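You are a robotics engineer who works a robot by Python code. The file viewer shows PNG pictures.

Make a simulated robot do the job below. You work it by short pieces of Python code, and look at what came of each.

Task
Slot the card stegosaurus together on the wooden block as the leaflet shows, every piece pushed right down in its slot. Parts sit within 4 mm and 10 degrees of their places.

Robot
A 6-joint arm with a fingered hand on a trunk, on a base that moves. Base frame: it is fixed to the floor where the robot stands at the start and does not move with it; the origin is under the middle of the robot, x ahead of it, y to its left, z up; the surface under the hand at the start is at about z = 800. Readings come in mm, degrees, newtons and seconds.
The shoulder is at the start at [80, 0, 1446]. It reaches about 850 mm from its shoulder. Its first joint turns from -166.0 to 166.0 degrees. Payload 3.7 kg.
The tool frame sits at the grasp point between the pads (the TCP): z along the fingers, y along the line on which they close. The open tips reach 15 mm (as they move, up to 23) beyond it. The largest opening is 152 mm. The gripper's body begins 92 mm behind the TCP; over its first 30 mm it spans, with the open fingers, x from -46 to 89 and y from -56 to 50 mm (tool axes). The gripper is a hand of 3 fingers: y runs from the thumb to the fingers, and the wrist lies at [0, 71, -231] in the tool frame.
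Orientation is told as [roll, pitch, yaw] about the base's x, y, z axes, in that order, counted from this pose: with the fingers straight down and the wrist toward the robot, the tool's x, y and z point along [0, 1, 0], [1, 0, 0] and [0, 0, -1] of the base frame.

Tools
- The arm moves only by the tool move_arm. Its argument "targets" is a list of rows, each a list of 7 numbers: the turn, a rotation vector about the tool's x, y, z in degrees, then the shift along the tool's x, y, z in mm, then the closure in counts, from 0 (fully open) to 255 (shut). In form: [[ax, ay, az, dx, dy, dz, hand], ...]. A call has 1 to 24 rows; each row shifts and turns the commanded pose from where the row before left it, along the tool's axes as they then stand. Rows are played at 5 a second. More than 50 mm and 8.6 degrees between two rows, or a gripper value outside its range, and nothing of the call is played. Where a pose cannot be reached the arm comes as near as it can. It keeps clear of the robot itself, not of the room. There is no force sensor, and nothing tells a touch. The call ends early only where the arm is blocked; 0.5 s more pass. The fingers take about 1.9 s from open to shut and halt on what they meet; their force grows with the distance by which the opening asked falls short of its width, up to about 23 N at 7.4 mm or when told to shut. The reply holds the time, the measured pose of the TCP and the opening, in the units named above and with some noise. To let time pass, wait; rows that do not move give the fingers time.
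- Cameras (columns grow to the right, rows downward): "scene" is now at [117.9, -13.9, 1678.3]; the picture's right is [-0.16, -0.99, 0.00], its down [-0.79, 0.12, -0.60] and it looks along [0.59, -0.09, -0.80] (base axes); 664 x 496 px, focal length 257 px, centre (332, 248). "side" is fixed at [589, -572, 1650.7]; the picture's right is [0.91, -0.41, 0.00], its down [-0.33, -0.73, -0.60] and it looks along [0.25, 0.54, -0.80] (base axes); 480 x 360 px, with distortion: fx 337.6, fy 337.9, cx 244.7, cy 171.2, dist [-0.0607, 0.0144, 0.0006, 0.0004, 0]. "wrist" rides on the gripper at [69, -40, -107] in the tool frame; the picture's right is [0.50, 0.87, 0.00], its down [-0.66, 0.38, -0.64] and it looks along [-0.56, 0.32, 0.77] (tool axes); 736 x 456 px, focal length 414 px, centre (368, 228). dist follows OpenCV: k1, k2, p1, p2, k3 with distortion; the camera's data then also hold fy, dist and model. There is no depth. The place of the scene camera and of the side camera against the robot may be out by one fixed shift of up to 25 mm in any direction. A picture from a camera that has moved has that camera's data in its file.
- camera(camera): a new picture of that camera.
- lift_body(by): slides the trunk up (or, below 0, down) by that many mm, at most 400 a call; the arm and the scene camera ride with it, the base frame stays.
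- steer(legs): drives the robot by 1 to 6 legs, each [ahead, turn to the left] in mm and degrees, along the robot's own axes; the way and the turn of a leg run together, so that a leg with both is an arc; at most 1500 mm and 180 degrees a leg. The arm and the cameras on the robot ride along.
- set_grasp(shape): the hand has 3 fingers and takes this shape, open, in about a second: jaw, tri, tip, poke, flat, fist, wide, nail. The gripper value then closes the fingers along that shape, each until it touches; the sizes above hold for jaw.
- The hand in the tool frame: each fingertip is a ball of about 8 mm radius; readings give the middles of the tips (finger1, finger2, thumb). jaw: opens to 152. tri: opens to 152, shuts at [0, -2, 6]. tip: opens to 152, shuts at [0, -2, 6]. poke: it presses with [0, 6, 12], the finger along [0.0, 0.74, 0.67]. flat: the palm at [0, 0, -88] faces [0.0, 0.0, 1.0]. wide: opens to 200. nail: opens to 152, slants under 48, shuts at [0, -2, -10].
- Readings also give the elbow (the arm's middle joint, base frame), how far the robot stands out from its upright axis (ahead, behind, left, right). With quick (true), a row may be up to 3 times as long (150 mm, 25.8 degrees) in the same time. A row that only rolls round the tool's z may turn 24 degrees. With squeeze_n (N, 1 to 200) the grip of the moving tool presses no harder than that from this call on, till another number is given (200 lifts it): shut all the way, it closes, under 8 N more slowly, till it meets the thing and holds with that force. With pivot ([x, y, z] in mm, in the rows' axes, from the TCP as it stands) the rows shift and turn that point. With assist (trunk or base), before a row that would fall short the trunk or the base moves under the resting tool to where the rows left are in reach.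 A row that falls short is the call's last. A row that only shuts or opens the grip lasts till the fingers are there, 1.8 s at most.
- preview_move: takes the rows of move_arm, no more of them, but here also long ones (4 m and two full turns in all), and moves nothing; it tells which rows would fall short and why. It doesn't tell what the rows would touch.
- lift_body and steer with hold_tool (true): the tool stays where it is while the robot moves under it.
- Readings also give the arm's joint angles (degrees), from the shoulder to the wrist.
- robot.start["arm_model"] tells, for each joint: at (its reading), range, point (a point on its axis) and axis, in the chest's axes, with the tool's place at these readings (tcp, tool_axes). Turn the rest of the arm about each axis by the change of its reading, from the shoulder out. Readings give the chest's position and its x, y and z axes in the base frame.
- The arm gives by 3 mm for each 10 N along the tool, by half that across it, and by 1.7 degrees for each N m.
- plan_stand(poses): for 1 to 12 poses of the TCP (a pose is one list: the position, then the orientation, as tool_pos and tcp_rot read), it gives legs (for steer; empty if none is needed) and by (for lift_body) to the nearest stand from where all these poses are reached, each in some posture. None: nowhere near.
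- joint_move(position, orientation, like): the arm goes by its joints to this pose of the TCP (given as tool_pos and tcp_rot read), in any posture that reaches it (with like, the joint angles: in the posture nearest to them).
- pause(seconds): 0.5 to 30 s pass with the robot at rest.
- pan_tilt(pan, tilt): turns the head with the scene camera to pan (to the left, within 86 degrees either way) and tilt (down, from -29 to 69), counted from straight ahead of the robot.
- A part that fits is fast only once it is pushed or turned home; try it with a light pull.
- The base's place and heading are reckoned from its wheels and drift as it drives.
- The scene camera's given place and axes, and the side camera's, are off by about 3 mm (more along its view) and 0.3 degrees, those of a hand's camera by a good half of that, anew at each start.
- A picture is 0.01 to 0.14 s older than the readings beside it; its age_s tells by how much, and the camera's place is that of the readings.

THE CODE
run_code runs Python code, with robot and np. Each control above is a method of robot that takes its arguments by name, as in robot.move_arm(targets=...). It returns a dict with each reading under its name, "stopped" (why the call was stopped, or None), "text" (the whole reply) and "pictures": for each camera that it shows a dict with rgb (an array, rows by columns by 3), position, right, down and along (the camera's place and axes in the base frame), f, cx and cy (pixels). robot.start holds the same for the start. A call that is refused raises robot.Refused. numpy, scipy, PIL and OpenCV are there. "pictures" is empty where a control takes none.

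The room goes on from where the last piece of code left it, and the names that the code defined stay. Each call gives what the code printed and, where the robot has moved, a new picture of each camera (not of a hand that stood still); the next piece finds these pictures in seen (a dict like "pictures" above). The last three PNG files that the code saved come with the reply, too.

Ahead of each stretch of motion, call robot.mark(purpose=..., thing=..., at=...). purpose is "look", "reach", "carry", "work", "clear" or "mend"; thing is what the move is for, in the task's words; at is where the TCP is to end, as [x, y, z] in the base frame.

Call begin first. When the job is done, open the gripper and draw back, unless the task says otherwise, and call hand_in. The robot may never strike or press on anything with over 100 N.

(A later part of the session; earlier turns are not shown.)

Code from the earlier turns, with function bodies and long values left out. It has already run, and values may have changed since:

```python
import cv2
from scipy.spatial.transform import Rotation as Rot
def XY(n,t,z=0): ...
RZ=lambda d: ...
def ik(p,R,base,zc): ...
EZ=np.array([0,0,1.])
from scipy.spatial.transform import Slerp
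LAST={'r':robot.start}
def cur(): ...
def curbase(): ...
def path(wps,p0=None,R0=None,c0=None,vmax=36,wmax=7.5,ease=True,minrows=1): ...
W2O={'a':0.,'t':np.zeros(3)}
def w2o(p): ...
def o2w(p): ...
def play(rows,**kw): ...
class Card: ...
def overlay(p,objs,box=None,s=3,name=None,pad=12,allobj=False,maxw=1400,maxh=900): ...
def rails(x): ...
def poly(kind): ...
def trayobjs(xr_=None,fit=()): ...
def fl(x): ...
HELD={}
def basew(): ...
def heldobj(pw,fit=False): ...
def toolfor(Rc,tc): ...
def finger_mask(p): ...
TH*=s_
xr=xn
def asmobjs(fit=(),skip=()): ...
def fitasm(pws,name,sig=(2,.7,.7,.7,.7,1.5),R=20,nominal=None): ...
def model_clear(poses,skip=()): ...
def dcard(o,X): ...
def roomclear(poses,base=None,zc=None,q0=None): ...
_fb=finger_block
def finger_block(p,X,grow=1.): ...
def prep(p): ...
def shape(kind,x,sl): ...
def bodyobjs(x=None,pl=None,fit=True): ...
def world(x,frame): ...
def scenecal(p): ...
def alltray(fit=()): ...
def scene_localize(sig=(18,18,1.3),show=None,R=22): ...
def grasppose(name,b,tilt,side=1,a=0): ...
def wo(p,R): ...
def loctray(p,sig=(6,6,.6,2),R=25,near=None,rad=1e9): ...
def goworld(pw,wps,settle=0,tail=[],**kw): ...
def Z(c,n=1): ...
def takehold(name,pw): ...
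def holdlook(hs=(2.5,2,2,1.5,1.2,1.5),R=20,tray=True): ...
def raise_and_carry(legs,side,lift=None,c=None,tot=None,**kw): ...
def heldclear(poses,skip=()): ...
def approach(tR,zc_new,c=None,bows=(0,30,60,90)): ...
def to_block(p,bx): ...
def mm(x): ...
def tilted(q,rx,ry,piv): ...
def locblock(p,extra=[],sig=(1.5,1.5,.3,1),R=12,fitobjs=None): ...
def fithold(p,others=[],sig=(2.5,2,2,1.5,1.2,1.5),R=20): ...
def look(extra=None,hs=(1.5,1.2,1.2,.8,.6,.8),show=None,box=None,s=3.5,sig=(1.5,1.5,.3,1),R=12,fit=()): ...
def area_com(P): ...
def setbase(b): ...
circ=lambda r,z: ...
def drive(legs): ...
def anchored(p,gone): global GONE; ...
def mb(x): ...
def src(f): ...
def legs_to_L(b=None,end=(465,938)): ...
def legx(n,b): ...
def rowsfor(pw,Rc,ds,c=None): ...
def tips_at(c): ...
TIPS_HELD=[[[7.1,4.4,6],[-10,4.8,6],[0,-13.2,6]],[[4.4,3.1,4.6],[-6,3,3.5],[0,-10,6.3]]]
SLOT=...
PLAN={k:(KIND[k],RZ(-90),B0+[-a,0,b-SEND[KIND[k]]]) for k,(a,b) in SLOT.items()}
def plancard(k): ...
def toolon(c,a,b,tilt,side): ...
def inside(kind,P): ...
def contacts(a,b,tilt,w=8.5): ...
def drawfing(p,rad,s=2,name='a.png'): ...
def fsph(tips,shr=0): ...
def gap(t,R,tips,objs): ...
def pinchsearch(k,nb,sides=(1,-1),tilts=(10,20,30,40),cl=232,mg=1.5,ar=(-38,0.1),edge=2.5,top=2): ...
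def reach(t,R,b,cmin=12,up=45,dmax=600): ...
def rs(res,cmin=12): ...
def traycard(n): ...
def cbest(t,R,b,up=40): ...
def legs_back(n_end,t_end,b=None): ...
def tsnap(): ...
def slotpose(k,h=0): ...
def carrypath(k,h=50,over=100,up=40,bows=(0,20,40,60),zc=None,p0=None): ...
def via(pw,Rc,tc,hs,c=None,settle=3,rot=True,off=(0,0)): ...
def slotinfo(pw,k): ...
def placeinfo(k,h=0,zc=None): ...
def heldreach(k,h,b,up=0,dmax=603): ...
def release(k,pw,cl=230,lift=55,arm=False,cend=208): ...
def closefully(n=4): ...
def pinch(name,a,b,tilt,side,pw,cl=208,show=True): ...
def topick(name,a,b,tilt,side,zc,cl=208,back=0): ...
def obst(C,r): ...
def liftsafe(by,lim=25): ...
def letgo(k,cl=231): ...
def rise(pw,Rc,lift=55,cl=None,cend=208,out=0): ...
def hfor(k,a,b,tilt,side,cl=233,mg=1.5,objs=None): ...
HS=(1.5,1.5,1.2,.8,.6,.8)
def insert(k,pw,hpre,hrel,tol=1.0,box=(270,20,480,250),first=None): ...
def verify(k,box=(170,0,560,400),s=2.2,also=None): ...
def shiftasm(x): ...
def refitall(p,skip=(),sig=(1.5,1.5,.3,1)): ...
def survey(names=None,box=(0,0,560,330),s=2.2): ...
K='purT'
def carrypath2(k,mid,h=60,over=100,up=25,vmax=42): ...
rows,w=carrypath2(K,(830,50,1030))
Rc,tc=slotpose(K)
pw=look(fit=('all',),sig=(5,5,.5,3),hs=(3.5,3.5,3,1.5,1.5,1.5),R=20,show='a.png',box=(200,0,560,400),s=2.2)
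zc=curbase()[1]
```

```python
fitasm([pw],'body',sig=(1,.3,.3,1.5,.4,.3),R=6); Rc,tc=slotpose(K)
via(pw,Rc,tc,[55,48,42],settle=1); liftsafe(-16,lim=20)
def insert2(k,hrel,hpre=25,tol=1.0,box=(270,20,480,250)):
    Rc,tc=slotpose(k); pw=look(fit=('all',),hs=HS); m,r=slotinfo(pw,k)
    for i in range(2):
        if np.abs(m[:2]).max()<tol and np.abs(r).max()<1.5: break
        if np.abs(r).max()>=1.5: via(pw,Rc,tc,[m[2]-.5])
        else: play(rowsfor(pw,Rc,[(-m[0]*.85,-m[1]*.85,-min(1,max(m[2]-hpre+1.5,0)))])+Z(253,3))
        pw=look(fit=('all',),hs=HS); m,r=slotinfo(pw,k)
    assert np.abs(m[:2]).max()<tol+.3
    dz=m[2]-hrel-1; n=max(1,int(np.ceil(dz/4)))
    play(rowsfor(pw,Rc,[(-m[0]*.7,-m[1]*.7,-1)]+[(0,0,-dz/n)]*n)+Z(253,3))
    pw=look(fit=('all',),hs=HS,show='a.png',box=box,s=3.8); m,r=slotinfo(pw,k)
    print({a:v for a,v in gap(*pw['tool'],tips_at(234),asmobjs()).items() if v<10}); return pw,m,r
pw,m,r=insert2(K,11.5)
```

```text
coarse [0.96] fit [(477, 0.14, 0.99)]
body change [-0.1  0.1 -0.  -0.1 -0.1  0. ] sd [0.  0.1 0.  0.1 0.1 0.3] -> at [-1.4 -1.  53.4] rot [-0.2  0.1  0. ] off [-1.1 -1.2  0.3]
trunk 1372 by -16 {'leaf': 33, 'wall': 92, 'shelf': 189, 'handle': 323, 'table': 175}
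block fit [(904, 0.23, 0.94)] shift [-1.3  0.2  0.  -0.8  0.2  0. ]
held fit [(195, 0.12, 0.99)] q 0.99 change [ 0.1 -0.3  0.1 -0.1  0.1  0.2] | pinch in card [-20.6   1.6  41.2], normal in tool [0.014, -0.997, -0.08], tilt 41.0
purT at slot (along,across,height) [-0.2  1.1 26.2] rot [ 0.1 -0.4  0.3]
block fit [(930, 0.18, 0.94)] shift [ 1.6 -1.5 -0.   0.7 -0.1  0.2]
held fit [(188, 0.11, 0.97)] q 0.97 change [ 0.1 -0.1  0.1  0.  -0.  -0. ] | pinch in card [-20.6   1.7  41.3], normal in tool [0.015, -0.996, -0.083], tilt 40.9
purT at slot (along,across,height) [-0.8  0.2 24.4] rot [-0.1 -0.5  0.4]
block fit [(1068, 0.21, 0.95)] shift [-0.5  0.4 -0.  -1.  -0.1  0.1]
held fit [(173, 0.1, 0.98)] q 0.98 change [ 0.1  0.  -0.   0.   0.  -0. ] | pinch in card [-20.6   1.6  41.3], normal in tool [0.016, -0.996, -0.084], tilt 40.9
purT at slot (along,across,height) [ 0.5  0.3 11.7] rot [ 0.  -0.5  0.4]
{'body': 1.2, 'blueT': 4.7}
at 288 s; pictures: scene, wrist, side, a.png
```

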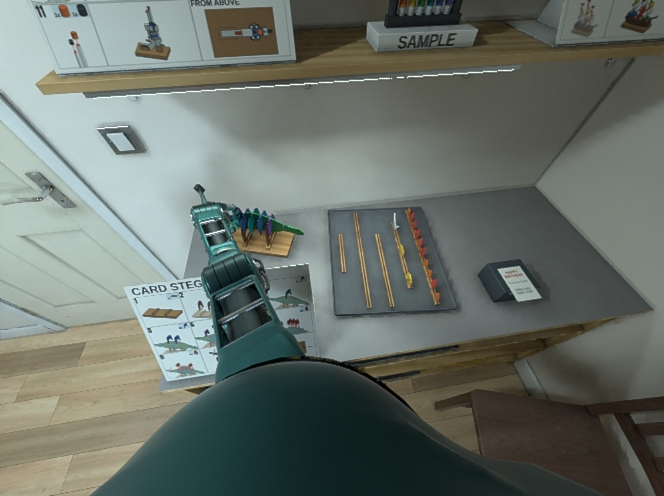

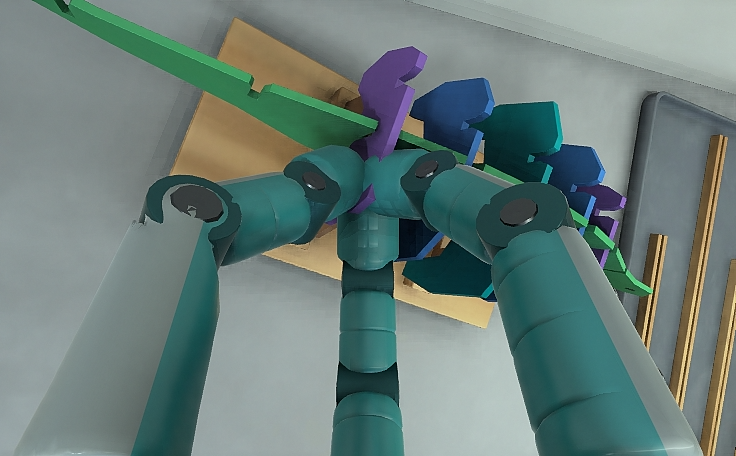

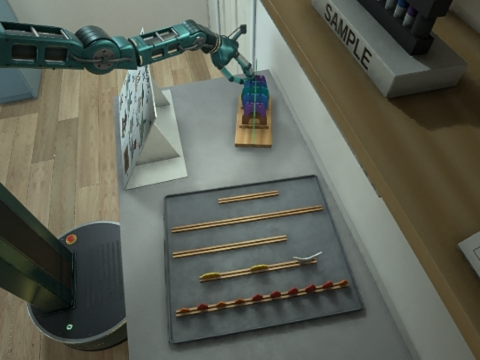

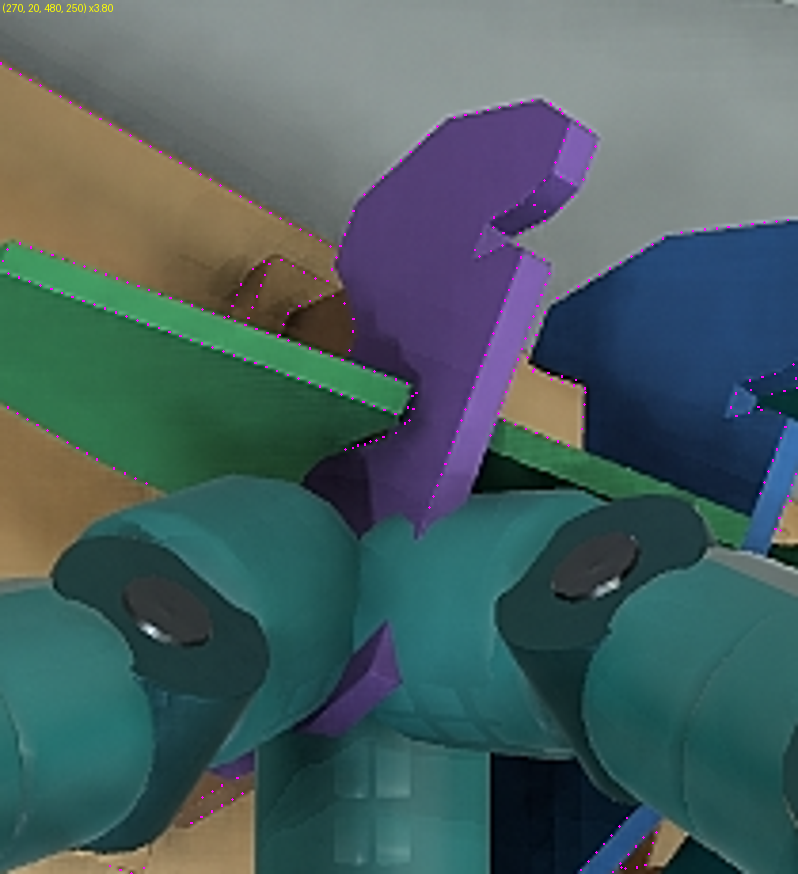

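```python
letgo(K,cl=234); pw=verify(K,box=(230,0,500,300),s=3)
```

```text
open [[12.0, 6.5, 6.4], [-13.3, 6.6, 6.2], [-0.2, -14.0, 6.4]]
block fit [(1052, 0.19, 0.85)] shift [ 0.2  0.2 -0.  -0.2  0.1  0.1]
refit [(1059, 0.21, 0.86)] [ 0.  -0.1  0.   0.   0.   0.   0.2  0.1 -0.2] body at [-1.2 -0.9 53.4]
coarse [0.92] fit [(186, 0.15, 0.96)]
purT change [ 0.1  0.1  0.1 -0.   0.5 -0.1] sd [0.1 0.1 0.1 0.1 0.1 0.2] -> at [59.  -0.8 66.5] rot [0.1 0.1 0.1] off [-0.4 -1.   0.1]
at 290 s; pictures: scene, wrist, side, a.png
```

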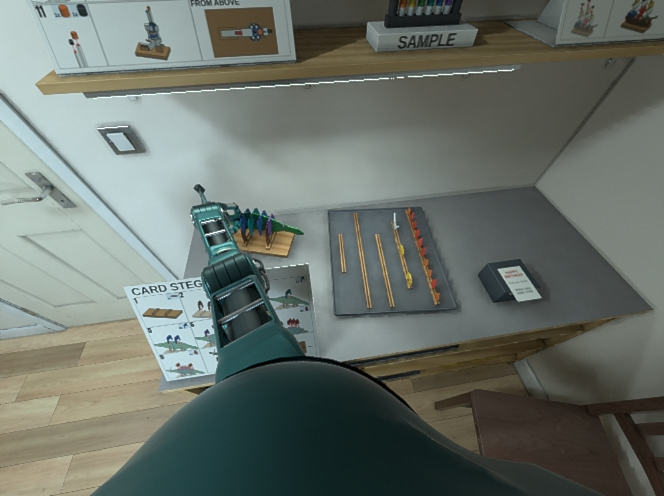

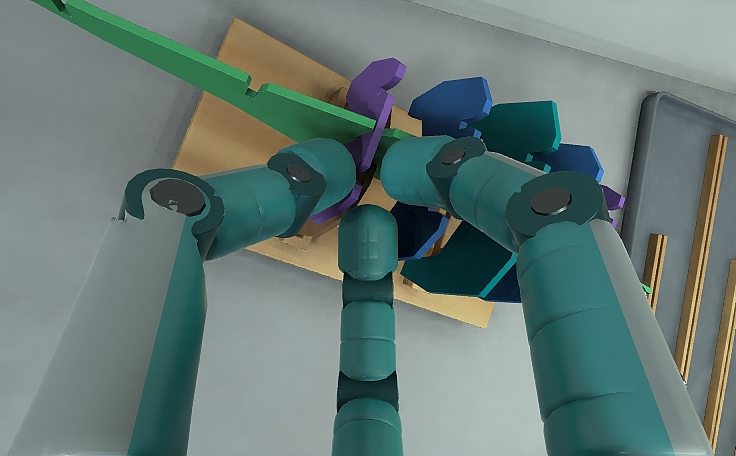

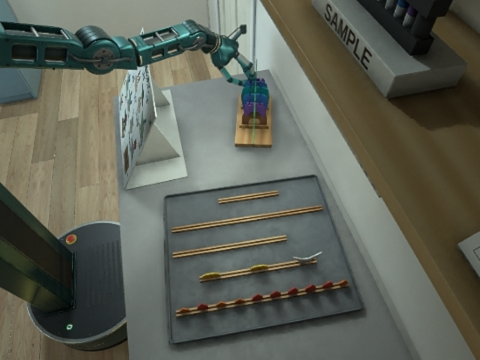

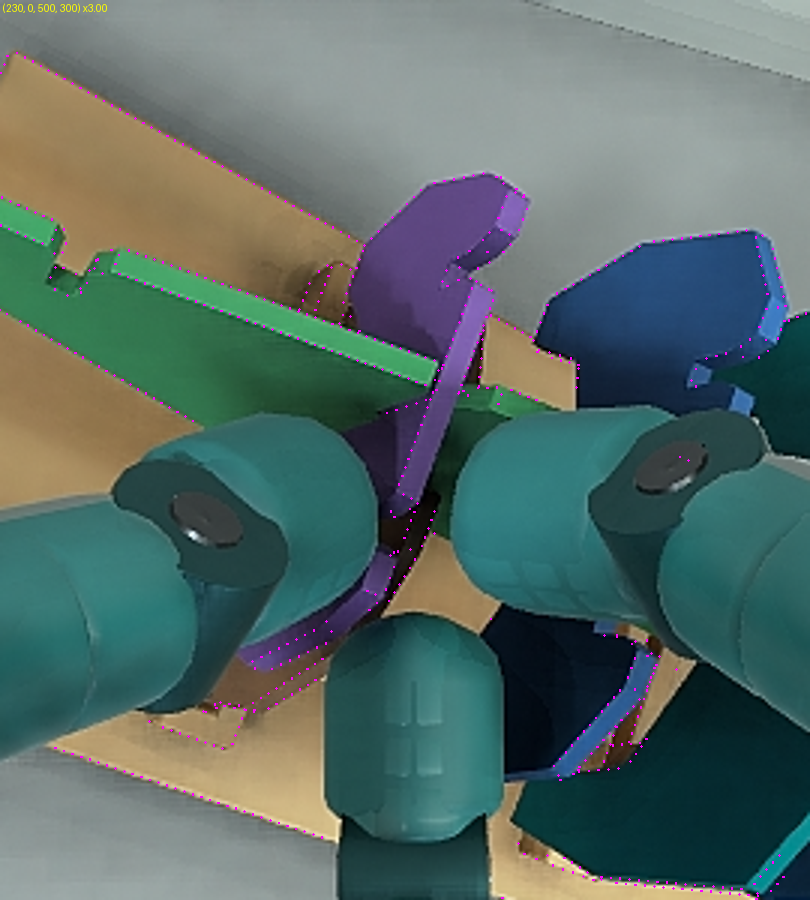

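```python
liftsafe(75,lim=20)
pw=survey(box=(100,0,700,330),s=2)
def tips_at(c):
    r=np.interp(c,[0,120,195,205,208,222,231,234,255],[84,50,26.2,23.0,22,17.7,14.9,14.1,8]); return [[r*.866,r*.49,6],[-r*.866,r*.49,6],[0,-r,6]]
def railsobj():
    o=rails(xr)
    for i,r in enumerate(o): r.name='rail%d'%i
    return o
def search2(k,src_,side,tilts,ar,br,edge=2.5,cedge=4,mg=.5,top=3,objs=None,clp=218):
    kind=PLAN[k][0]; Rc,tc=slotpose(k); c=Card(poly(kind),TH,Rc,tc); objs=asmobjs(skip=('legT','legH')) if objs is None else objs; tc_=traycard(src_); ro=railsobj()
    for tilt in tilts:
        res=[]
        for a in ar:
            for b in br:
                m=inside(kind,contacts(a,b,tilt,8))
                if min(m)<edge or m[1]<cedge: continue
                if inside(kind,contacts(a,b+3,tilt,8)).min()>edge+1.5: continue
                rg=min(gap(*toolon(tc_,a,b,tilt,side),tips_at(clp),ro).values())
                if rg<1.5: continue
                t,R=toolon(c,a,b-1,tilt,side); t=t-R[:,1]*.7
                for h in range(0,30):
                    g=gap(t+EZ*h,R,tips_at(234),objs)
                    if min(g.values())>mg and min(gap(t+EZ*h,R,TIPS_HELD[1],objs).values())>mg-1: res.append((h,-round(float(min(m)),1),a,b,min(g,key=g.get))); break
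        res.sort(); print(k,side,tilt,res[:top])
for side in (1,-1):
    search2('yelT','y1',side,(0,10,20,35,45),range(-16,13,2),range(20,31))
    search2('yelH','y1',side,(0,10,20,35,45),range(-16,13,2),range(20,31))
search2('spk','spk',1,(0,20,30,40,50),range(-24,27,2),range(16,44))
```

```text
trunk 1357 by 75 {'leaf': 40, 'wall': 126, 'shelf': 144, 'handle': 324, 'table': 171}
refit [(778, 0.22, 0.98)] [ 0.3 -1.1 -0.  -0.8 -0.1  0.1  0.2 -0.   0. ] body at [-1.  -0.9 53.4]
coarse [0.98] fit [(452, 0.15, 1.0)]
body change [ 0.  -0.  -0.  -0.1 -0.1  0. ] sd [0.1 0.1 0.  0.1 0.1 0.2] -> at [-0.9 -0.8 53.4] rot [-0.   0.1 -0. ] off [-0.6 -1.   0.3]
coarse [0.98] fit [(103, 0.18, 0.99)]
blueT change [-0.1  0.3 -0.1 -0.  -0.2 -0.3] sd [0.1 0.2 0.1 0.1 0.1 0.4] -> at [28.9 -0.9 67.5] rot [ 0.1  0.2 -1.1] off [-0.7 -1.1 -0.7]
coarse [0.96] fit [(84, 0.24, 0.95)]
blueH change [-0.1  0.   0.2  0.2  0.1 -0.2] sd [0.3 0.3 0.4 0.3 0.4 0.6] -> at [-30.2  -1.   68. ] rot [ 0.3  0.2 -2.2] off [-0.3 -1.2  0. ]
coarse [1.0] fit [(51, 0.15, 0.91)]
purH change [-0.2 -0.1 -0.6  0.2 -0.2  0.1] sd [0.6 0.4 1.2 0.3 0.5 0.6] -> at [-60.4  -1.5  66.7] rot [ 0.2 -0.1 -1.9] off [-0.7 -1.7 -0.1]
coarse [0.95] fit [(45, 0.11, 0.96)]
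purT change [-0.1 -0.1  0.1 -0.  -0.2  0. ] sd [0.2 0.4 0.6 0.3 0.3 0.6] -> at [59.  -0.8 66.5] rot [0.  0.1 0.1] off [-0.4 -1.   0.1]
yelT 1 0 [(21, -4.2, 0, 29, 'body'), (21, -3.5, -2, 29, 'body'), (21, -3.5, 2, 29, 'body')]
yelT 1 10 [(20, -3.1, -10, 25, 'body'), (20, -2.7, -8, 27, 'body'), (21, -3.5, -8, 26, 'body')]
yelT 1 20 [(18, -2.8, -10, 27, 'body'), (19, -3.6, -10, 26, 'body'), (19, -2.5, -8, 28, 'body')]
yelT 1 35 [(9, -2.6, -12, 26, 'body'), (18, -2.6, -10, 26, 'body'), (21, -2.6, -8, 26, 'body')]
yelT 1 45 []
yelH 1 0 [(18, -3.5, -2, 29, 'body'), (19, -4.3, -2, 28, 'body'), (19, -4.2, 0, 29, 'body')]
yelH 1 10 [(18, -2.8, -2, 29, 'body'), (19, -3.8, -2, 28, 'body'), (19, -2.8, -4, 29, 'body')]
yelH 1 20 [(19, -2.5, -4, 28, 'body'), (20, -3.5, -4, 27, 'body'), (20, -2.5, -6, 28, 'body')]
yelH 1 35 [(20, -2.6, -12, 26, 'body'), (20, -2.6, -10, 26, 'body'), (20, -2.6, -8, 26, 'body')]
yelH 1 45 []
yelT -1 0 [(16, -3.5, 2, 29, 'body'), (17, -4.3, 2, 28, 'body'), (17, -4.2, 0, 29, 'body')]
yelT -1 10 [(16, -2.8, -4, 29, 'body'), (16, -2.8, -2, 29, 'body'), (16, -2.8, 0, 29, 'body')]
yelT -1 20 [(17, -2.5, -6, 28, 'body'), (17, -2.5, -4, 28, 'body'), (17, -2.5, -2, 28, 'body')]
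yelT -1 35 [(17, -2.6, -12, 26, 'body'), (18, -3.0, -12, 25, 'body'), (18, -2.6, -10, 26, 'body')]
yelT -1 45 []
yelH -1 0 [(23, -2.7, -10, 24, 'body'), (23, -2.7, 10, 24, 'body'), (24, -4.2, 0, 29, 'body')]
yelH -1 10 [(22, -3.1, -10, 25, 'body'), (23, -3.4, -10, 24, 'body'), (23, -3.1, -6, 28, 'body')]
yelH -1 20 [(20, -2.8, -10, 27, 'body'), (21, -3.6, -10, 26, 'body'), (22, -3.8, -10, 25, 'body')]
yelH -1 35 [(9, -2.6, -12, 26, 'body'), (10, -3.0, -12, 25, 'body'), (21, -2.6, -10, 26, 'body')]
yelH -1 45 []
spk 1 0 [(14, -3.7, -6, 25, 'body'), (14, -3.7, 6, 25, 'body'), (14, -2.7, -10, 26, 'body')]
spk 1 20 [(14, -2.5, -8, 23, 'body'), (15, -3.1, -8, 22, 'body'), (16, -4.3, 2, 24, 'body')]
spk 1 30 [(15, -3.3, 16, 31, 'body'), (16, -2.9, 16, 30, 'body'), (17, -4.3, 14, 29, 'body')]
spk 1 40 [(16, -3.2, 18, 32, 'body'), (17, -4.1, 16, 31, 'body'), (17, -2.8, 18, 31, 'body')]
spk 1 50 [(14, -2.7, 22, 36, 'body'), (16, -3.4, 20, 34, 'body'), (17, -3.2, 20, 33, 'body')]
at 291 s; pictures: scene, wrist, side, a.png
```

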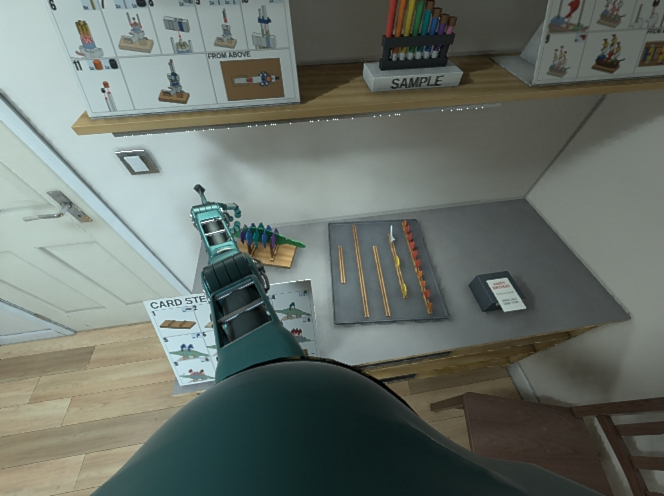

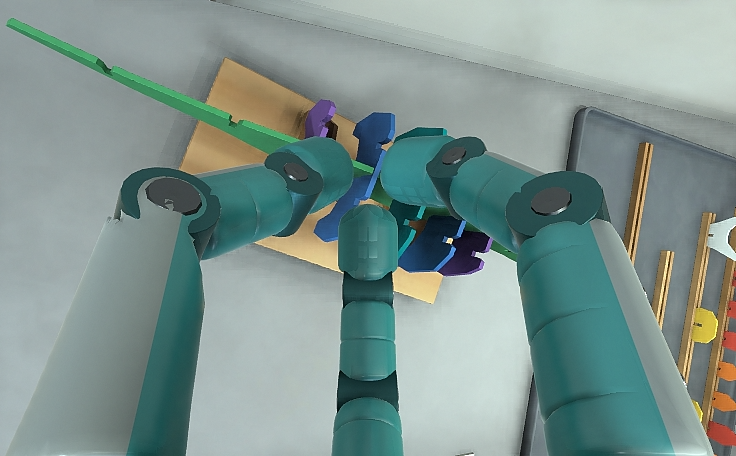

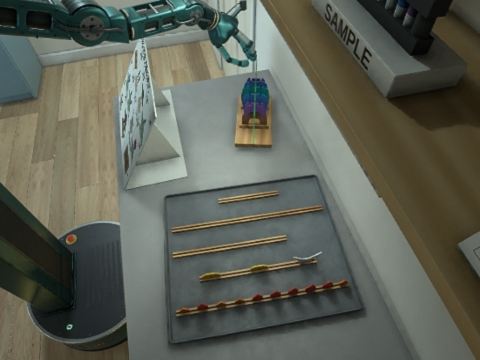

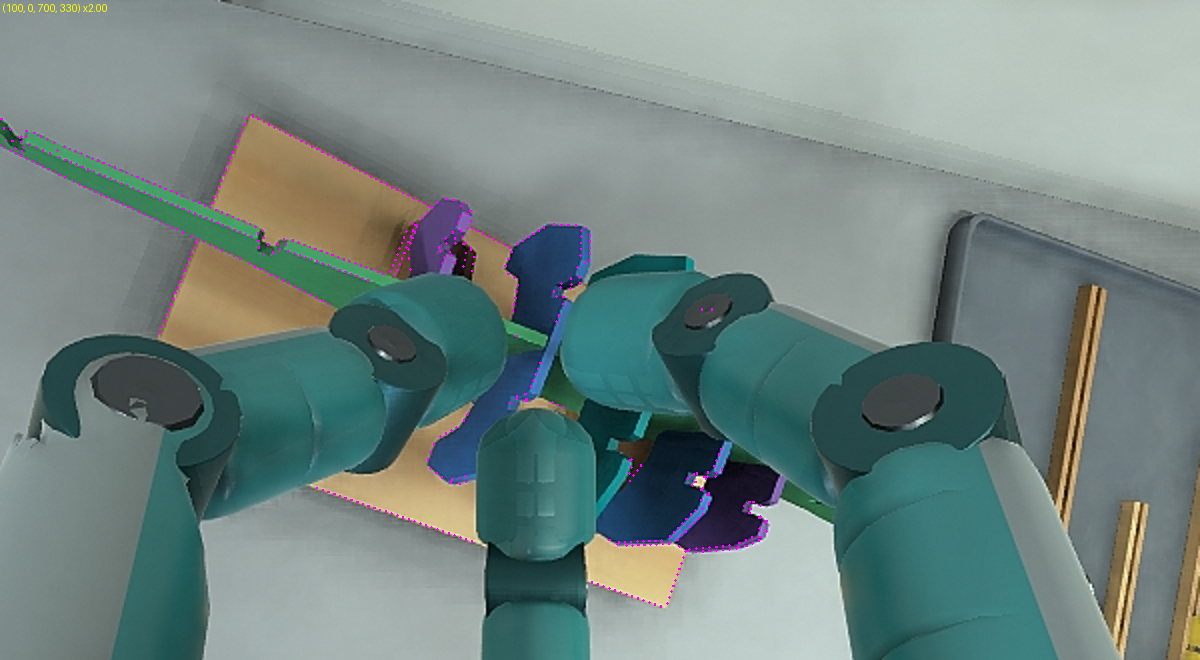

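```python
b=basew(); print(b)
for k in PLAN:
    if k not in SLOT: PLAN[k]=(PLAN[k][0],RZ(0),PLAN[k][2])
def rr(t,R,bb,**k): return rs(reach(t,R,bb,up=0,dmax=601),20)
ST=[b,(158,80,0),(158,0,0),(158,240,0)]
for tl in (28,32,35):
    t,R=toolon(plancard('yelH'),-13,25,tl,-1); print('yelH',tl,' | '.join(rr(t+EZ*10,R,bb) for bb in ST))
for k in ['blueTF','blueTW','tealW','blueHW','purHF','purHW']:
    for tl in (15,25,35,45):
        t,R=toolon(plancard(k),-1.5,33 if k[0]!='p' else 24,tl,1); print(k,tl,' | '.join(rr(t+EZ*5,R,bb) for bb in ST))
for n in ['r1','r2','r3','r4','r5','r6','o1','o2','o3','o4','spk','y1','y2']:
    print(n,'  '.join(f'{tl}: '+rr(*toolon(traycard(n),{'s':-20,'y':-13}.get(n[0],-1.5),{'r':33,'o':24,'s':32,'y':25}[n[0]],tl,1),b) for tl in (15,25,35,45)))
```

```text
[158.4 165.3   0.5]
yelH 28 c51@1450(1410-1450 m48) | c48@1430(1390-1430 m47) | c42@1390(1360-1390 m41) | c53@1450(1400-1450 m50)
yelH 32 c43@1460(1430-1460 m46) | c40@1440(1410-1440 m45) | c34@1400(1380-1400 m40) | c44@1460(1420-1460 m48)
yelH 35 c39@1470(1440-1470 m45) | c36@1450(1430-1450 m40) | c30@1410(1400-1410 m35) | c39@1470(1440-1470 m45)
blueTF 15 c8@1210 | -- | -- | c53@1320(1290-1320 m26)
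blueTF 25 c50@1330(1300-1330 m32) | -- | -- | c57@1360(1320-1360 m23)
blueTF 35 c45@1360(1340-1360 m29) | c28@1300(1300-1300 m29) | -- | c56@1380(1350-1380 m18)
blueTF 45 c36@1370(1360-1370 m20) | c21@1330(1330-1330 m30) | c-8@1240 | c33@1370(1360-1370 m18)
blueTW 15 -- | -- | -- | --
blueTW 25 -- | -- | -- | c-4@1210
blueTW 35 c13@1260 | -- | -- | c20@1280
blueTW 45 c8@1290 | c-11@1230 | -- | c6@1290
tealW 15 -- | -- | -- | --
tealW 25 c19@1260 | -- | -- | c31@1290(1280-1290 m18)
tealW 35 c30@1310(1300-1310 m24) | c11@1250 | -- | c37@1320(1300-1320 m14)
tealW 45 c25@1330(1330-1330 m14) | c14@1300 | c-8@1200 | c20@1320(1320-1320 m13)
blueHW 15 c17@1240 | -- | -- | c38@1290(1270-1290 m18)
blueHW 25 c45@1320(1300-1320 m24) | c12@1240 | -- | c51@1330(1300-1330 m15)
blueHW 35 c46@1350(1330-1350 m19) | c27@1310(1310-1310 m31) | c6@1210 | c41@1340(1320-1340 m10)
blueHW 45 c29@1350(1350-1350 m18) | c21@1330(1330-1330 m24) | c21@1280(1280-1280 m30) | c20@1330(1330-1330 m12)
purHF 15 c76@1400(1340-1400 m27) | c58@1350(1310-1350 m35) | -- | c79@1410(1350-1410 m16)
purHF 25 c75@1420(1360-1420 m22) | c63@1390(1350-1390 m34) | c36@1320(1300-1320 m36) | c65@1410(1360-1410 m12)
purHF 35 c59@1420(1370-1420 m17) | c60@1410(1360-1410 m29) | c46@1360(1320-1360 m41) | c56@1410(1370-1410 m16)
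purHF 45 c35@1410(1400-1410 m23) | c35@1400(1380-1400 m20) | c45@1380(1330-1380 m38) | c29@1390(1380-1390 m16)
purHW 15 c34@1300(1290-1300 m23) | -- | -- | c37@1310(1300-1310 m14)
purHW 25 c39@1340(1320-1340 m20) | c33@1310(1300-1310 m31) | -- | c44@1340(1320-1340 m10)
purHW 35 c29@1350(1350-1350 m12) | c32@1340(1330-1340 m26) | c29@1290(1280-1290 m31) | c31@1340(1330-1340 m12)
purHW 45 c20@1350 | c32@1350(1340-1350 m17) | c35@1310(1260-1310 m37) | c5@1320
r1 15: c86@1440(1150-1440 m56)  25: c79@1460(1180-1460 m58)  35: c68@1460(1170-1460 m57)  45: c55@1450(1150-1450 m51)
r2 15: c86@1240(1050-1240 m42)  25: c79@1310(1060-1310 m52)  35: c68@1340(1130-1340 m59)  45: c55@1350(1170-1350 m66)
r3 15: --  25: c79@1210(1050-1210 m45)  35: c68@1270(1070-1270 m54)  45: c55@1300(1140-1300 m62)
r4 15: --  25: --  35: c68@1170(1050-1170 m43)  45: c55@1220(1080-1220 m55)
r5 15: --  25: --  35: --  45: c55@1090(1050-1090 m34)
r6 15: --  25: --  35: --  45: --
o1 15: c77@1460(1170-1460 m56)  25: c70@1470(1170-1470 m55)  35: c59@1470(1150-1470 m52)  45: c46@1440(1090-1470 m45)
o2 15: c77@1380(1120-1380 m53)  25: c70@1410(1170-1410 m59)  35: c59@1420(1180-1420 m61)  45: c46@1410(1180-1420 m60)
o3 15: c77@1320(1050-1320 m49)  25: c70@1360(1130-1360 m57)  35: c59@1380(1170-1380 m62)  45: c46@1380(1190-1380 m63)
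o4 15: --  25: --  35: --  45: --
spk 15: --  25: --  35: c67@1180(1050-1180 m45)  45: c54@1240(1090-1240 m55)
y1 15: c78@1460(1190-1460 m58)  25: c71@1470(1200-1470 m66)  35: c60@1460(1190-1470 m70)  45: c47@1440(1160-1470 m71)
y2 15: c78@1300(1050-1300 m45)  25: c71@1350(1120-1350 m53)  35: c60@1380(1170-1380 m62)  45: c47@1360(1200-1390 m69)
at 291 s; pictures: none, as the robot has not moved
```

```python
def prof(k,a,b,tilt,side,hs,cl=234,dy=.7,objs=None):
    Rc,tc=slotpose(k); c=Card(poly(PLAN[k][0]),TH,Rc,tc); t,R=toolon(c,a,b,tilt,side); t=t-R[:,1]*dy; objs=asmobjs(skip=('legT','legH')) if objs is None else objs
    return [min(gap(t+EZ*h,R,tips_at(cl),objs).values()) for h in hs],[min(gap(t+EZ*h,R,TIPS_HELD[1],objs).values()) for h in hs]
for tl in (30,35,40):
    for a,b_ in [(-12,25),(-13,24),(-14,23),(-14,24),(-15,22)]:
        print(tl,a,b_,inside('yel',contacts(a,b_+1,tl,8)).round(1),'rail',min(gap(*toolon(traycard('y1'),a,b_+1,tl,-1),tips_at(218),railsobj()).values()),*prof('yelH',a,b_,tl,-1,(8,10,12,14,16,18)))
print(rr(*toolon(traycard('y1'),-13,25,35,-1),basew()))
for tl in (30,35,40):
    for a,b_ in [(-18,30),(-20,32),(-22,35)]: print('spk',tl,a,b_,inside('spk',contacts(a,b_,tl,5)).round(1),inside('spk',contacts(a,b_,tl,8)).round(1),*prof('spk',a,b_,tl,1,(0,4,8,12)))
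```

```text
30 -12 25 [2.4 4.7 3.2] rail 3.2 [-0.5, 1.4, 1.4, 1.4, 1.5, 1.7] [-0.3, 0.8, 1.3, 1.3, 1.5, 2.1]
30 -13 24 [1.6 4.9 4.2] rail 2.4 [-1.4, 0.5, 2.3, 2.4, 2.4, 2.5] [0.2, 1.0, 2.1, 2.3, 2.4, 2.7]
30 -14 23 [0.7 5.1 5.2] rail 1.6 [-2.1, -0.3, 1.5, 3.3, 3.4, 3.5] [0.9, 1.5, 2.4, 3.3, 3.3, 3.5]
30 -14 24 [0.6 4.3 4.2] rail 2.4 [-1.2, 0.6, 2.4, 3.4, 3.4, 3.5] [1.2, 1.9, 2.9, 3.3, 3.4, 3.7]
30 -15 22 [-0.1  5.3  6.2] rail 0.9 [-2.7, -0.9, 0.8, 2.6, 4.4, 4.4] [1.7, 2.1, 2.8, 3.7, 4.3, 4.4]
35 -12 25 [2.9 4.7 2.6] rail 2.2 [0.4, 1.5, 1.5, 1.5, 1.5, 1.7] [0.1, 1.2, 1.3, 1.3, 1.6, 2.1]
35 -13 24 [2.  4.9 3.6] rail 1.5 [-0.5, 1.4, 2.5, 2.5, 2.5, 2.5] [0.6, 1.4, 2.3, 2.3, 2.4, 2.7]
35 -14 23 [1.2 5.1 4.6] rail 0.8 [-1.1, 0.7, 2.5, 3.5, 3.5, 3.5] [1.3, 1.9, 2.8, 3.3, 3.3, 3.5]
35 -14 24 [1.  4.3 3.6] rail 1.5 [-0.2, 1.6, 3.4, 3.5, 3.5, 3.5] [1.5, 2.3, 3.3, 3.3, 3.4, 3.7]
35 -15 22 [0.3 5.3 5.5] rail 0.1 [-1.6, 0.1, 1.8, 3.6, 4.5, 4.5] [2.1, 2.5, 3.2, 4.1, 4.3, 4.4]
40 -12 25 [3.4 4.7 2.1] rail 1.4 [1.3, 1.5, 1.5, 1.5, 1.5, 1.7] [0.5, 1.3, 1.3, 1.3, 1.6, 2.1]
40 -13 24 [2.5 4.9 3.1] rail 0.7 [0.5, 2.3, 2.5, 2.5, 2.5, 2.6] [1.0, 1.9, 2.3, 2.3, 2.4, 2.8]
40 -14 23 [1.7 5.1 4.1] rail 0.0 [-0.2, 1.6, 3.4, 3.5, 3.5, 3.5] [1.6, 2.3, 3.2, 3.3, 3.3, 3.5]
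40 -14 24 [1.5 4.3 3.1] rail 0.7 [0.7, 2.5, 3.5, 3.5, 3.5, 3.6] [1.9, 2.7, 3.3, 3.3, 3.4, 3.7]
40 -15 22 [0.8 5.3 4.8] rail -0.5 [-0.6, 1.1, 2.8, 4.5, 4.5, 4.5] [2.4, 2.9, 3.6, 4.3, 4.3, 4.4]
c60@1380(1270-1380 m25)
spk 30 -18 30 [0.6 5.6 1.5] [-2.4  5.6 -1.4] [0.1, 3.3, 6.9, 10.6] [5.0, 7.1, 9.7, 12.0]
spk 30 -20 32 [-0.3  4.7  1.3] [-3.3  4.7 -1.5] [2.9, 6.1, 9.5, 13.2] [7.7, 9.9, 12.4, 14.8]
spk 30 -22 35 [-0.8  4.2  0.4] [-3.8  4.2 -2.4] [6.5, 9.7, 13.1, 16.7] [11.0, 13.4, 15.7, 18.3]
spk 35 -18 30 [0.6 5.6 1.4] [-2.3  5.6 -1.6] [1.2, 4.4, 7.9, 11.6] [5.6, 7.7, 9.7, 12.0]
spk 35 -20 32 [-0.3  4.7  1.2] [-3.3  4.7 -1.7] [4.0, 7.1, 10.6, 14.2] [8.3, 10.5, 12.4, 14.8]
spk 35 -22 35 [-0.8  4.2  0.3] [-3.7  4.2 -2.6] [7.6, 10.7, 14.2, 17.8] [11.6, 13.7, 15.8, 18.3]
spk 40 -18 30 [0.7 5.6 1.3] [-2.2  5.6 -1.7] [2.2, 5.4, 8.9, 12.2] [6.2, 8.1, 9.7, 12.0]
spk 40 -20 32 [-0.2  4.7  1.1] [-3.1  4.7 -1.9] [5.1, 8.2, 11.6, 15.0] [8.9, 10.7, 12.5, 14.9]
spk 40 -22 35 [-0.7  4.2  0.2] [-3.6  4.2 -2.8] [8.6, 11.8, 15.2, 18.4] [12.1, 13.7, 15.8, 18.4]
at 291 s; pictures: none, as the robot has not moved
```

```python
def pinch(name,a,b,tilt,side,pw,cl=208,show=True,mg=1.5):
    c=traycard(name); g,R=toolon(c,a,b,tilt,side); others=[o for o in trayobjs() if getattr(o,'name',None)!=name]
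    for i,o in enumerate(others): o.name=getattr(o,'name',None) or 'rail%d'%i
    gp=gap(g,R,tips_at(cl),others); k=min(gp,key=gp.get); print('nearest',k,gp[k]); assert gp[k]>mg
    lift=max(0,4.5-gp[k]); t0=pw['tool'][0]; mid=g+(t0-g)*0.55; mid=mid-c.R[:,1]*((mid-g)@c.R[:,1])
    goworld(pw,[(mid,R,cl),(g+EZ*lift,R,cl)],vmax=18,settle=3)
    pw=loctray(tsnap(),sig=(2,2,.3,2),R=10); t0,R0=pw['tool']; e=R0.T@(g-t0); print('err',e,Rot.from_matrix(R0.T@R).as_rotvec(degrees=True))
    assert np.abs(e).max()<6
    pq=dict(pw); pq['tool']=(g,R0); takehold(name,pq)
    play([[0,0,0]+fl(e)+[max(cl+6,218)]]+Z(max(cl+6,218))+Z(253)+Z(253,2)); print(LAST['r']['fingertips']); closefully(2)
    pw=holdlook(hs=(3,2.5,2.5,1.5,1.5,1.5)); print(LAST['r']['fingertips'])
    if show: overlay(pw,alltray()+[heldobj(pw,True)],box=(280,50,470,270),s=4,name='a.png')
    return pw
W2O['t']=W2O['t']-np.array([-1,-2,1.5])
pw=topick('y1',-12.5,25.5,34,-1,1365,cl=218)
overlay(pw,alltray(('all','rails')),box=(0,0,736,456),s=1.3,name='b.png')
pw=pinch('y1',-12.5,25.5,34,-1,pw,cl=218)
```

```text
reach at pinch 592
approach {'leaf': 79, 'wall': 107, 'shelf': 141, 'handle': 346, 'table': 170, 'model': 32} bow 0 end [  57.   34.    0.   58.   50. -104.   33.] {'leaf': 223, 'wall': 397, 'shelf': 376, 'handle': 937, 'table': 108}
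coarse [0.92, 0.8] fit [(1061, 0.15, 0.97)]
tray shift [1.2 0.8 0.2 0.1] sd [0. 0. 0. 0.] base [156.4 163.2   0.3] dz -1.7
hover err [-1.   1.2 -0.1]
nearest rail5 2.0
coarse [0.92] fit [(1403, 0.16, 0.97)]
tray shift [-0.8  0.2  0.1  0.1] sd [0. 0. 0. 0.] base [157.7 163.6   0.2] dz -1.6
err [-0.8 -0.5  2.4] [ 0.1  0.2 -0.2]
[[3.1, 1.8, 4.4], [-8.0, 5.1, 5.0], [0.2, -14.1, 5.1]]
held fit [(97, 0.14, 0.97)] q 0.97 change [ 1.5 -0.8  0.8 -0.1 -0.1  0.9] | pinch in card [-12.5   0.1  24.6], normal in tool [-0.001, -0.999, -0.032], tilt 33.0
[[4.8, 3.6, 6.2], [-5.6, 2.7, 6.4], [0.6, -11.4, 4.2]]
at 301 s; pictures: scene, wrist, side, b.png, a.png
```

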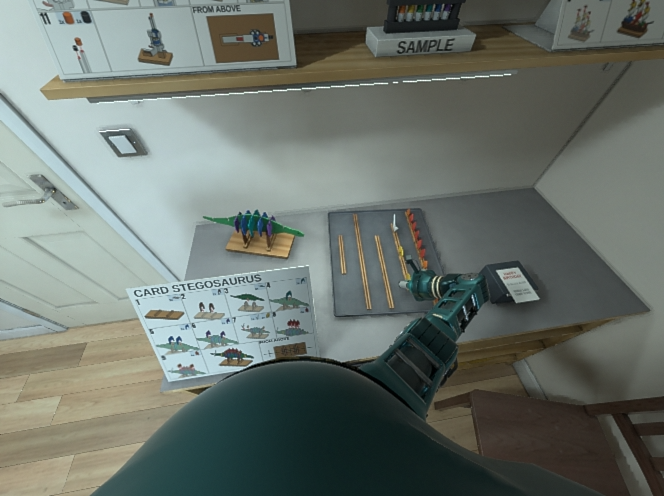

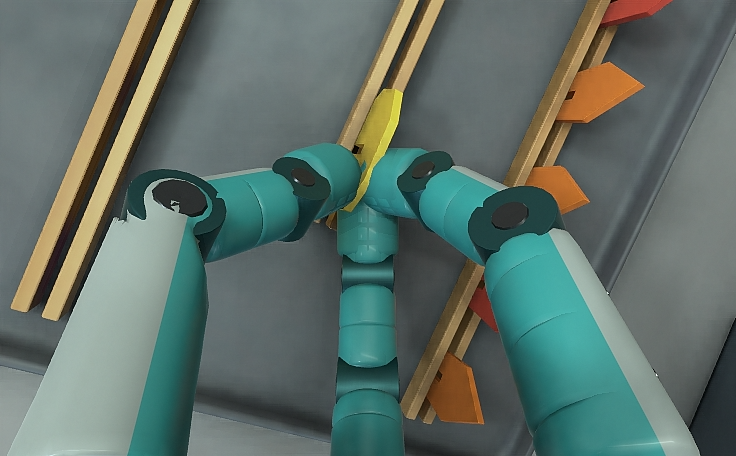

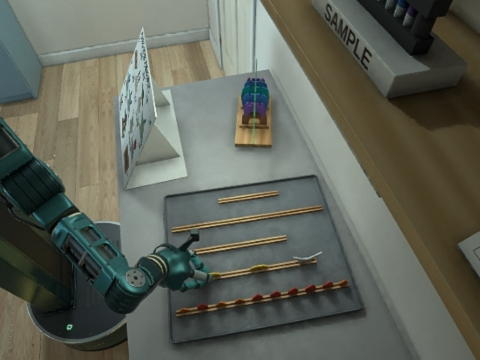

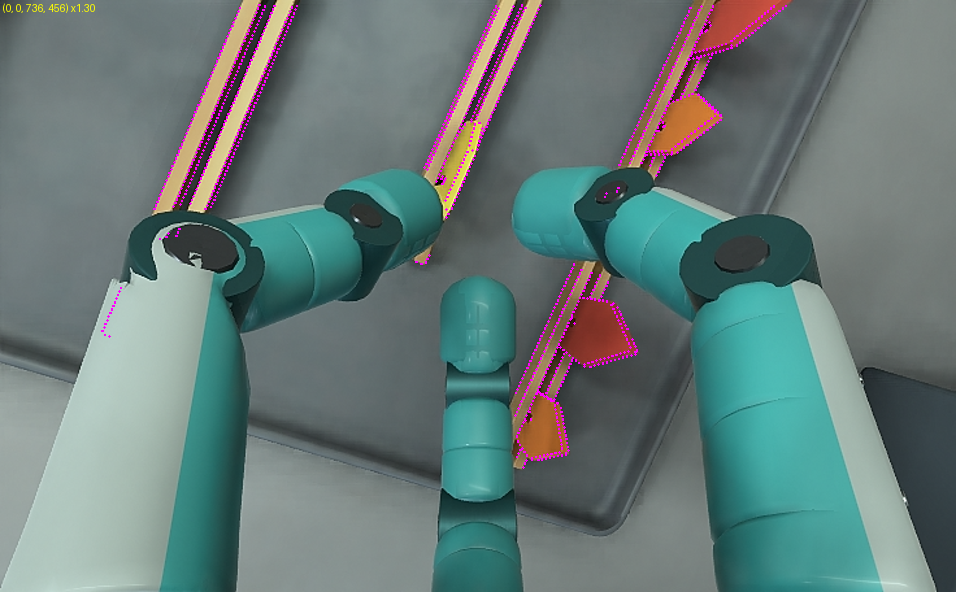

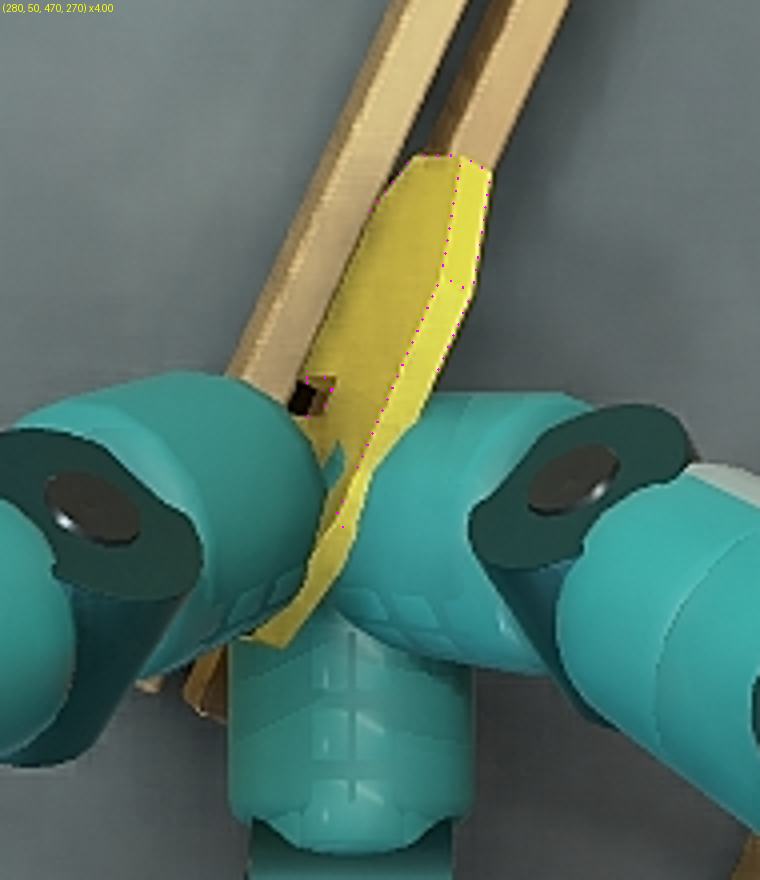

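```python
_finger_mask=finger_mask
def finger_mask(p):
    if 'fmask2' in p: return p['fmask2']
    m=_finger_mask(p); f=cv2.GaussianBlur(p['rgb'].astype(np.float32),(0,0),.5); r,g,b=f[...,0],f[...,1],f[...,2]; kd=HELD.get('kind') or p.get('want')
    keep={'yel':(r>b*1.6+8)&(g>b*1.5+8)&(g>.78*r),'red':(r>g*1.9+8),'org':(r>g*1.35+8)&(r>b*2.6+8),'spk':(r>.8*g)&(g>70)&(b>.85*g)&(r<1.1*g)}.get(kd)
    if keep is not None:
        z=np.zeros(m.shape,bool); z[110:260,325:415]=True
        keep=cv2.morphologyEx((keep&z).astype(np.uint8),cv2.MORPH_OPEN,np.ones((2,2),np.uint8)); m=m&~(cv2.dilate(keep,np.ones((5,5),np.uint8))>0)
    p['fmask2']=m; return m
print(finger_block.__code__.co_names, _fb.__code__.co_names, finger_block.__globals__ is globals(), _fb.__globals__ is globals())
K='yelH'; Rc,tc=slotpose(K); robot.mark(purpose='carry',thing='yellow piece',at=fl(toolfor(Rc,tc)[0]))
liftsafe(1462-curbase()[1]); pw=holdlook(hs=(4,4,3,1.5,1.5,1.5)); print(LAST['r']['fingertips'])
overlay(pw,alltray()+[heldobj(pw,True)],box=(280,50,470,270),s=4,name='a.png')
for h in (10,12,14): placeinfo(K,h)
```

```text
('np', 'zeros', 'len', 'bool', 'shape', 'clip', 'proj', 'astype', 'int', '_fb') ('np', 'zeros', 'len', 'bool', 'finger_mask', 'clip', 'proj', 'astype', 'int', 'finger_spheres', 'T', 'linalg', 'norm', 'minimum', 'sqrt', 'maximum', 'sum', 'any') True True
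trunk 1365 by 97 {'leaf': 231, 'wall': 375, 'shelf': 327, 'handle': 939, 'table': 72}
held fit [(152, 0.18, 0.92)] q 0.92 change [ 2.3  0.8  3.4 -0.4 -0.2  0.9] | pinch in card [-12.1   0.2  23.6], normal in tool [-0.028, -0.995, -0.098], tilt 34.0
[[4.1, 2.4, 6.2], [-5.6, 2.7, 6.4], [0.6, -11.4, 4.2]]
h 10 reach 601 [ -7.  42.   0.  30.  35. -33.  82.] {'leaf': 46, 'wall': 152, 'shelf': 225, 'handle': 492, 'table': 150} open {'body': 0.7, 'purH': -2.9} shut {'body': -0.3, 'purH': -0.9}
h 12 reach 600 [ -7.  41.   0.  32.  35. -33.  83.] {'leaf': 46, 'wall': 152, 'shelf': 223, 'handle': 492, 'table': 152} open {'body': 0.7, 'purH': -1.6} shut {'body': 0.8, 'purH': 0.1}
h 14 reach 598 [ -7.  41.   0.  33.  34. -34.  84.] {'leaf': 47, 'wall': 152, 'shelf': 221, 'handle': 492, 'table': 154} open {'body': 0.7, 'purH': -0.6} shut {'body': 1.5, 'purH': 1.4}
at 303 s; pictures: scene, wrist, side, a.png
```

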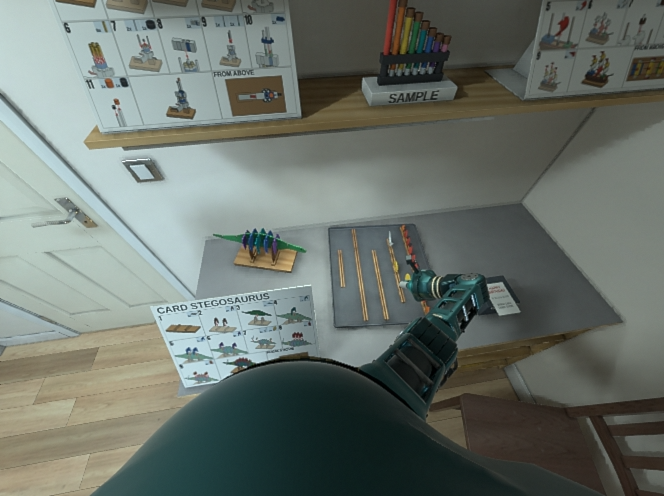

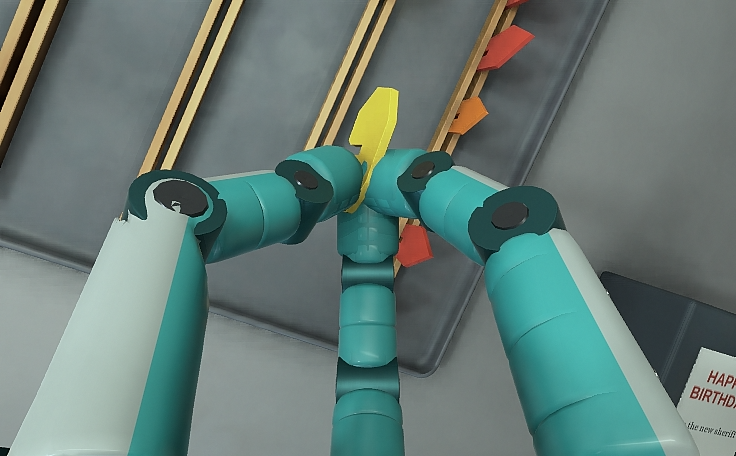

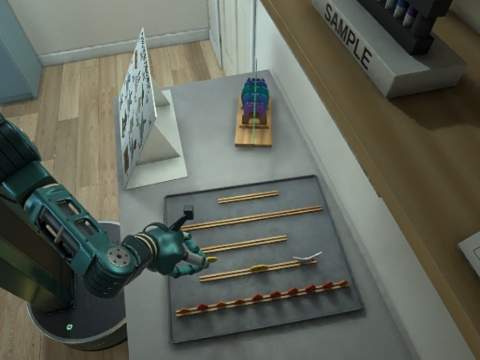

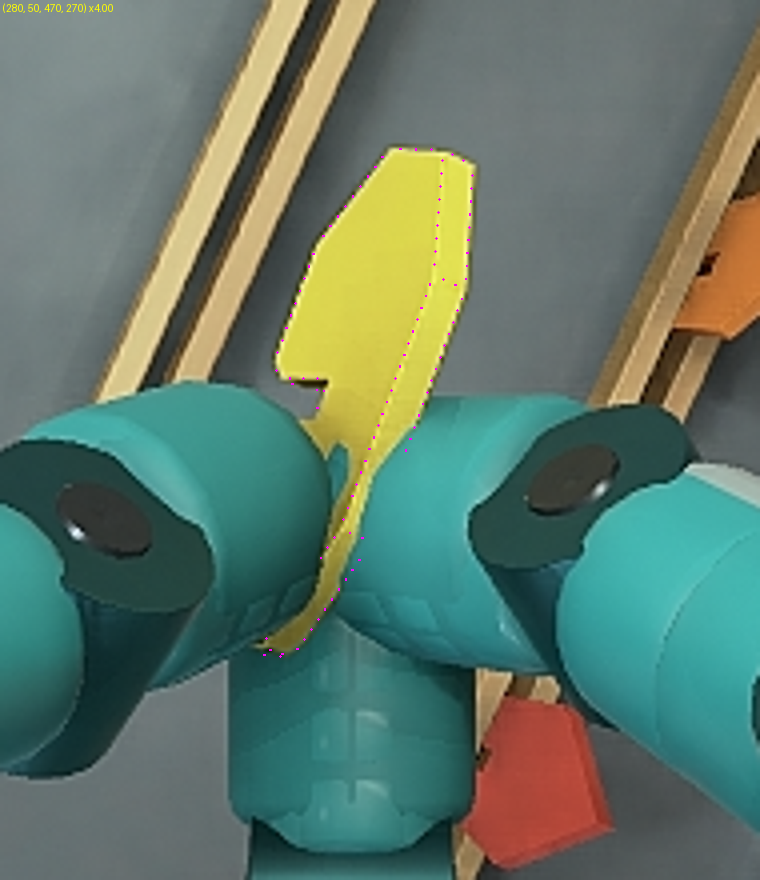

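```python
W2O['t']=W2O['t']+np.array([-1,-2.5,1.5])
rows,w=carrypath2(K,(790,20,985),h=52,over=80,up=10)
assert min(w['leaf'],w['shelf'],w['table'])>30 and w['model']>12 and w['held']>15 and w['tray']>15 and w['d']<603
play(rows+Z(253,3))
pw=look(fit=('all',),sig=(5,5,.5,3),hs=(2.5,2.5,2,1,1,1),R=20,show='a.png',box=(200,0,560,400),s=2.2); m,r=slotinfo(pw,K); print(basew())
for h in (13,15,17): placeinfo(K,h)
```

```text
(790, 20, 985) {'leaf': 61, 'wall': 152, 'shelf': 163, 'handle': 492, 'table': 172, 'model': 26, 'held': 42, 'tray': 126, 'm': 2, 'd': 583} 15
block fit [(1305, 0.25, 0.97)] shift [ 0.3 -1.5 -0.   1.7  0.1 -0.1]
held fit [(151, 0.15, 0.96)] q 0.96 change [ 1.2 -0.   1.1  0.2 -0.4 -0.4] | pinch in card [-12.3   0.6  24.1], normal in tool [-0.031, -0.992, -0.125], tilt 34.1
yelH at slot (along,across,height) [-4.8  3.3 50.7] rot [ 1.5 -0.2  1.8]
[158.3 168.1   0.3]
h 13 reach 597 [ -7.  41.   0.  34.  30. -35.  88.] {'leaf': 46, 'wall': 150, 'shelf': 220, 'handle': 489, 'table': 154} open {'body': 0.7, 'purH': -2.1} shut {'body': 1.6, 'purH': -0.4}
h 15 reach 596 [ -7.  41.   0.  35.  29. -35.  89.] {'leaf': 46, 'wall': 150, 'shelf': 218, 'handle': 489, 'table': 156} open {'body': 0.7, 'purH': -1.1} shut {'body': 1.6, 'purH': 1.1}
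h 17 reach 595 [ -7.  40.   0.  37.  29. -36.  89.] {'leaf': 47, 'wall': 150, 'shelf': 217, 'handle': 489, 'table': 158} open {'body': 0.7, 'purH': 0.3} shut {'body': 2.0, 'purH': 2.3}
at 306 s; pictures: scene, wrist, side, a.png
```

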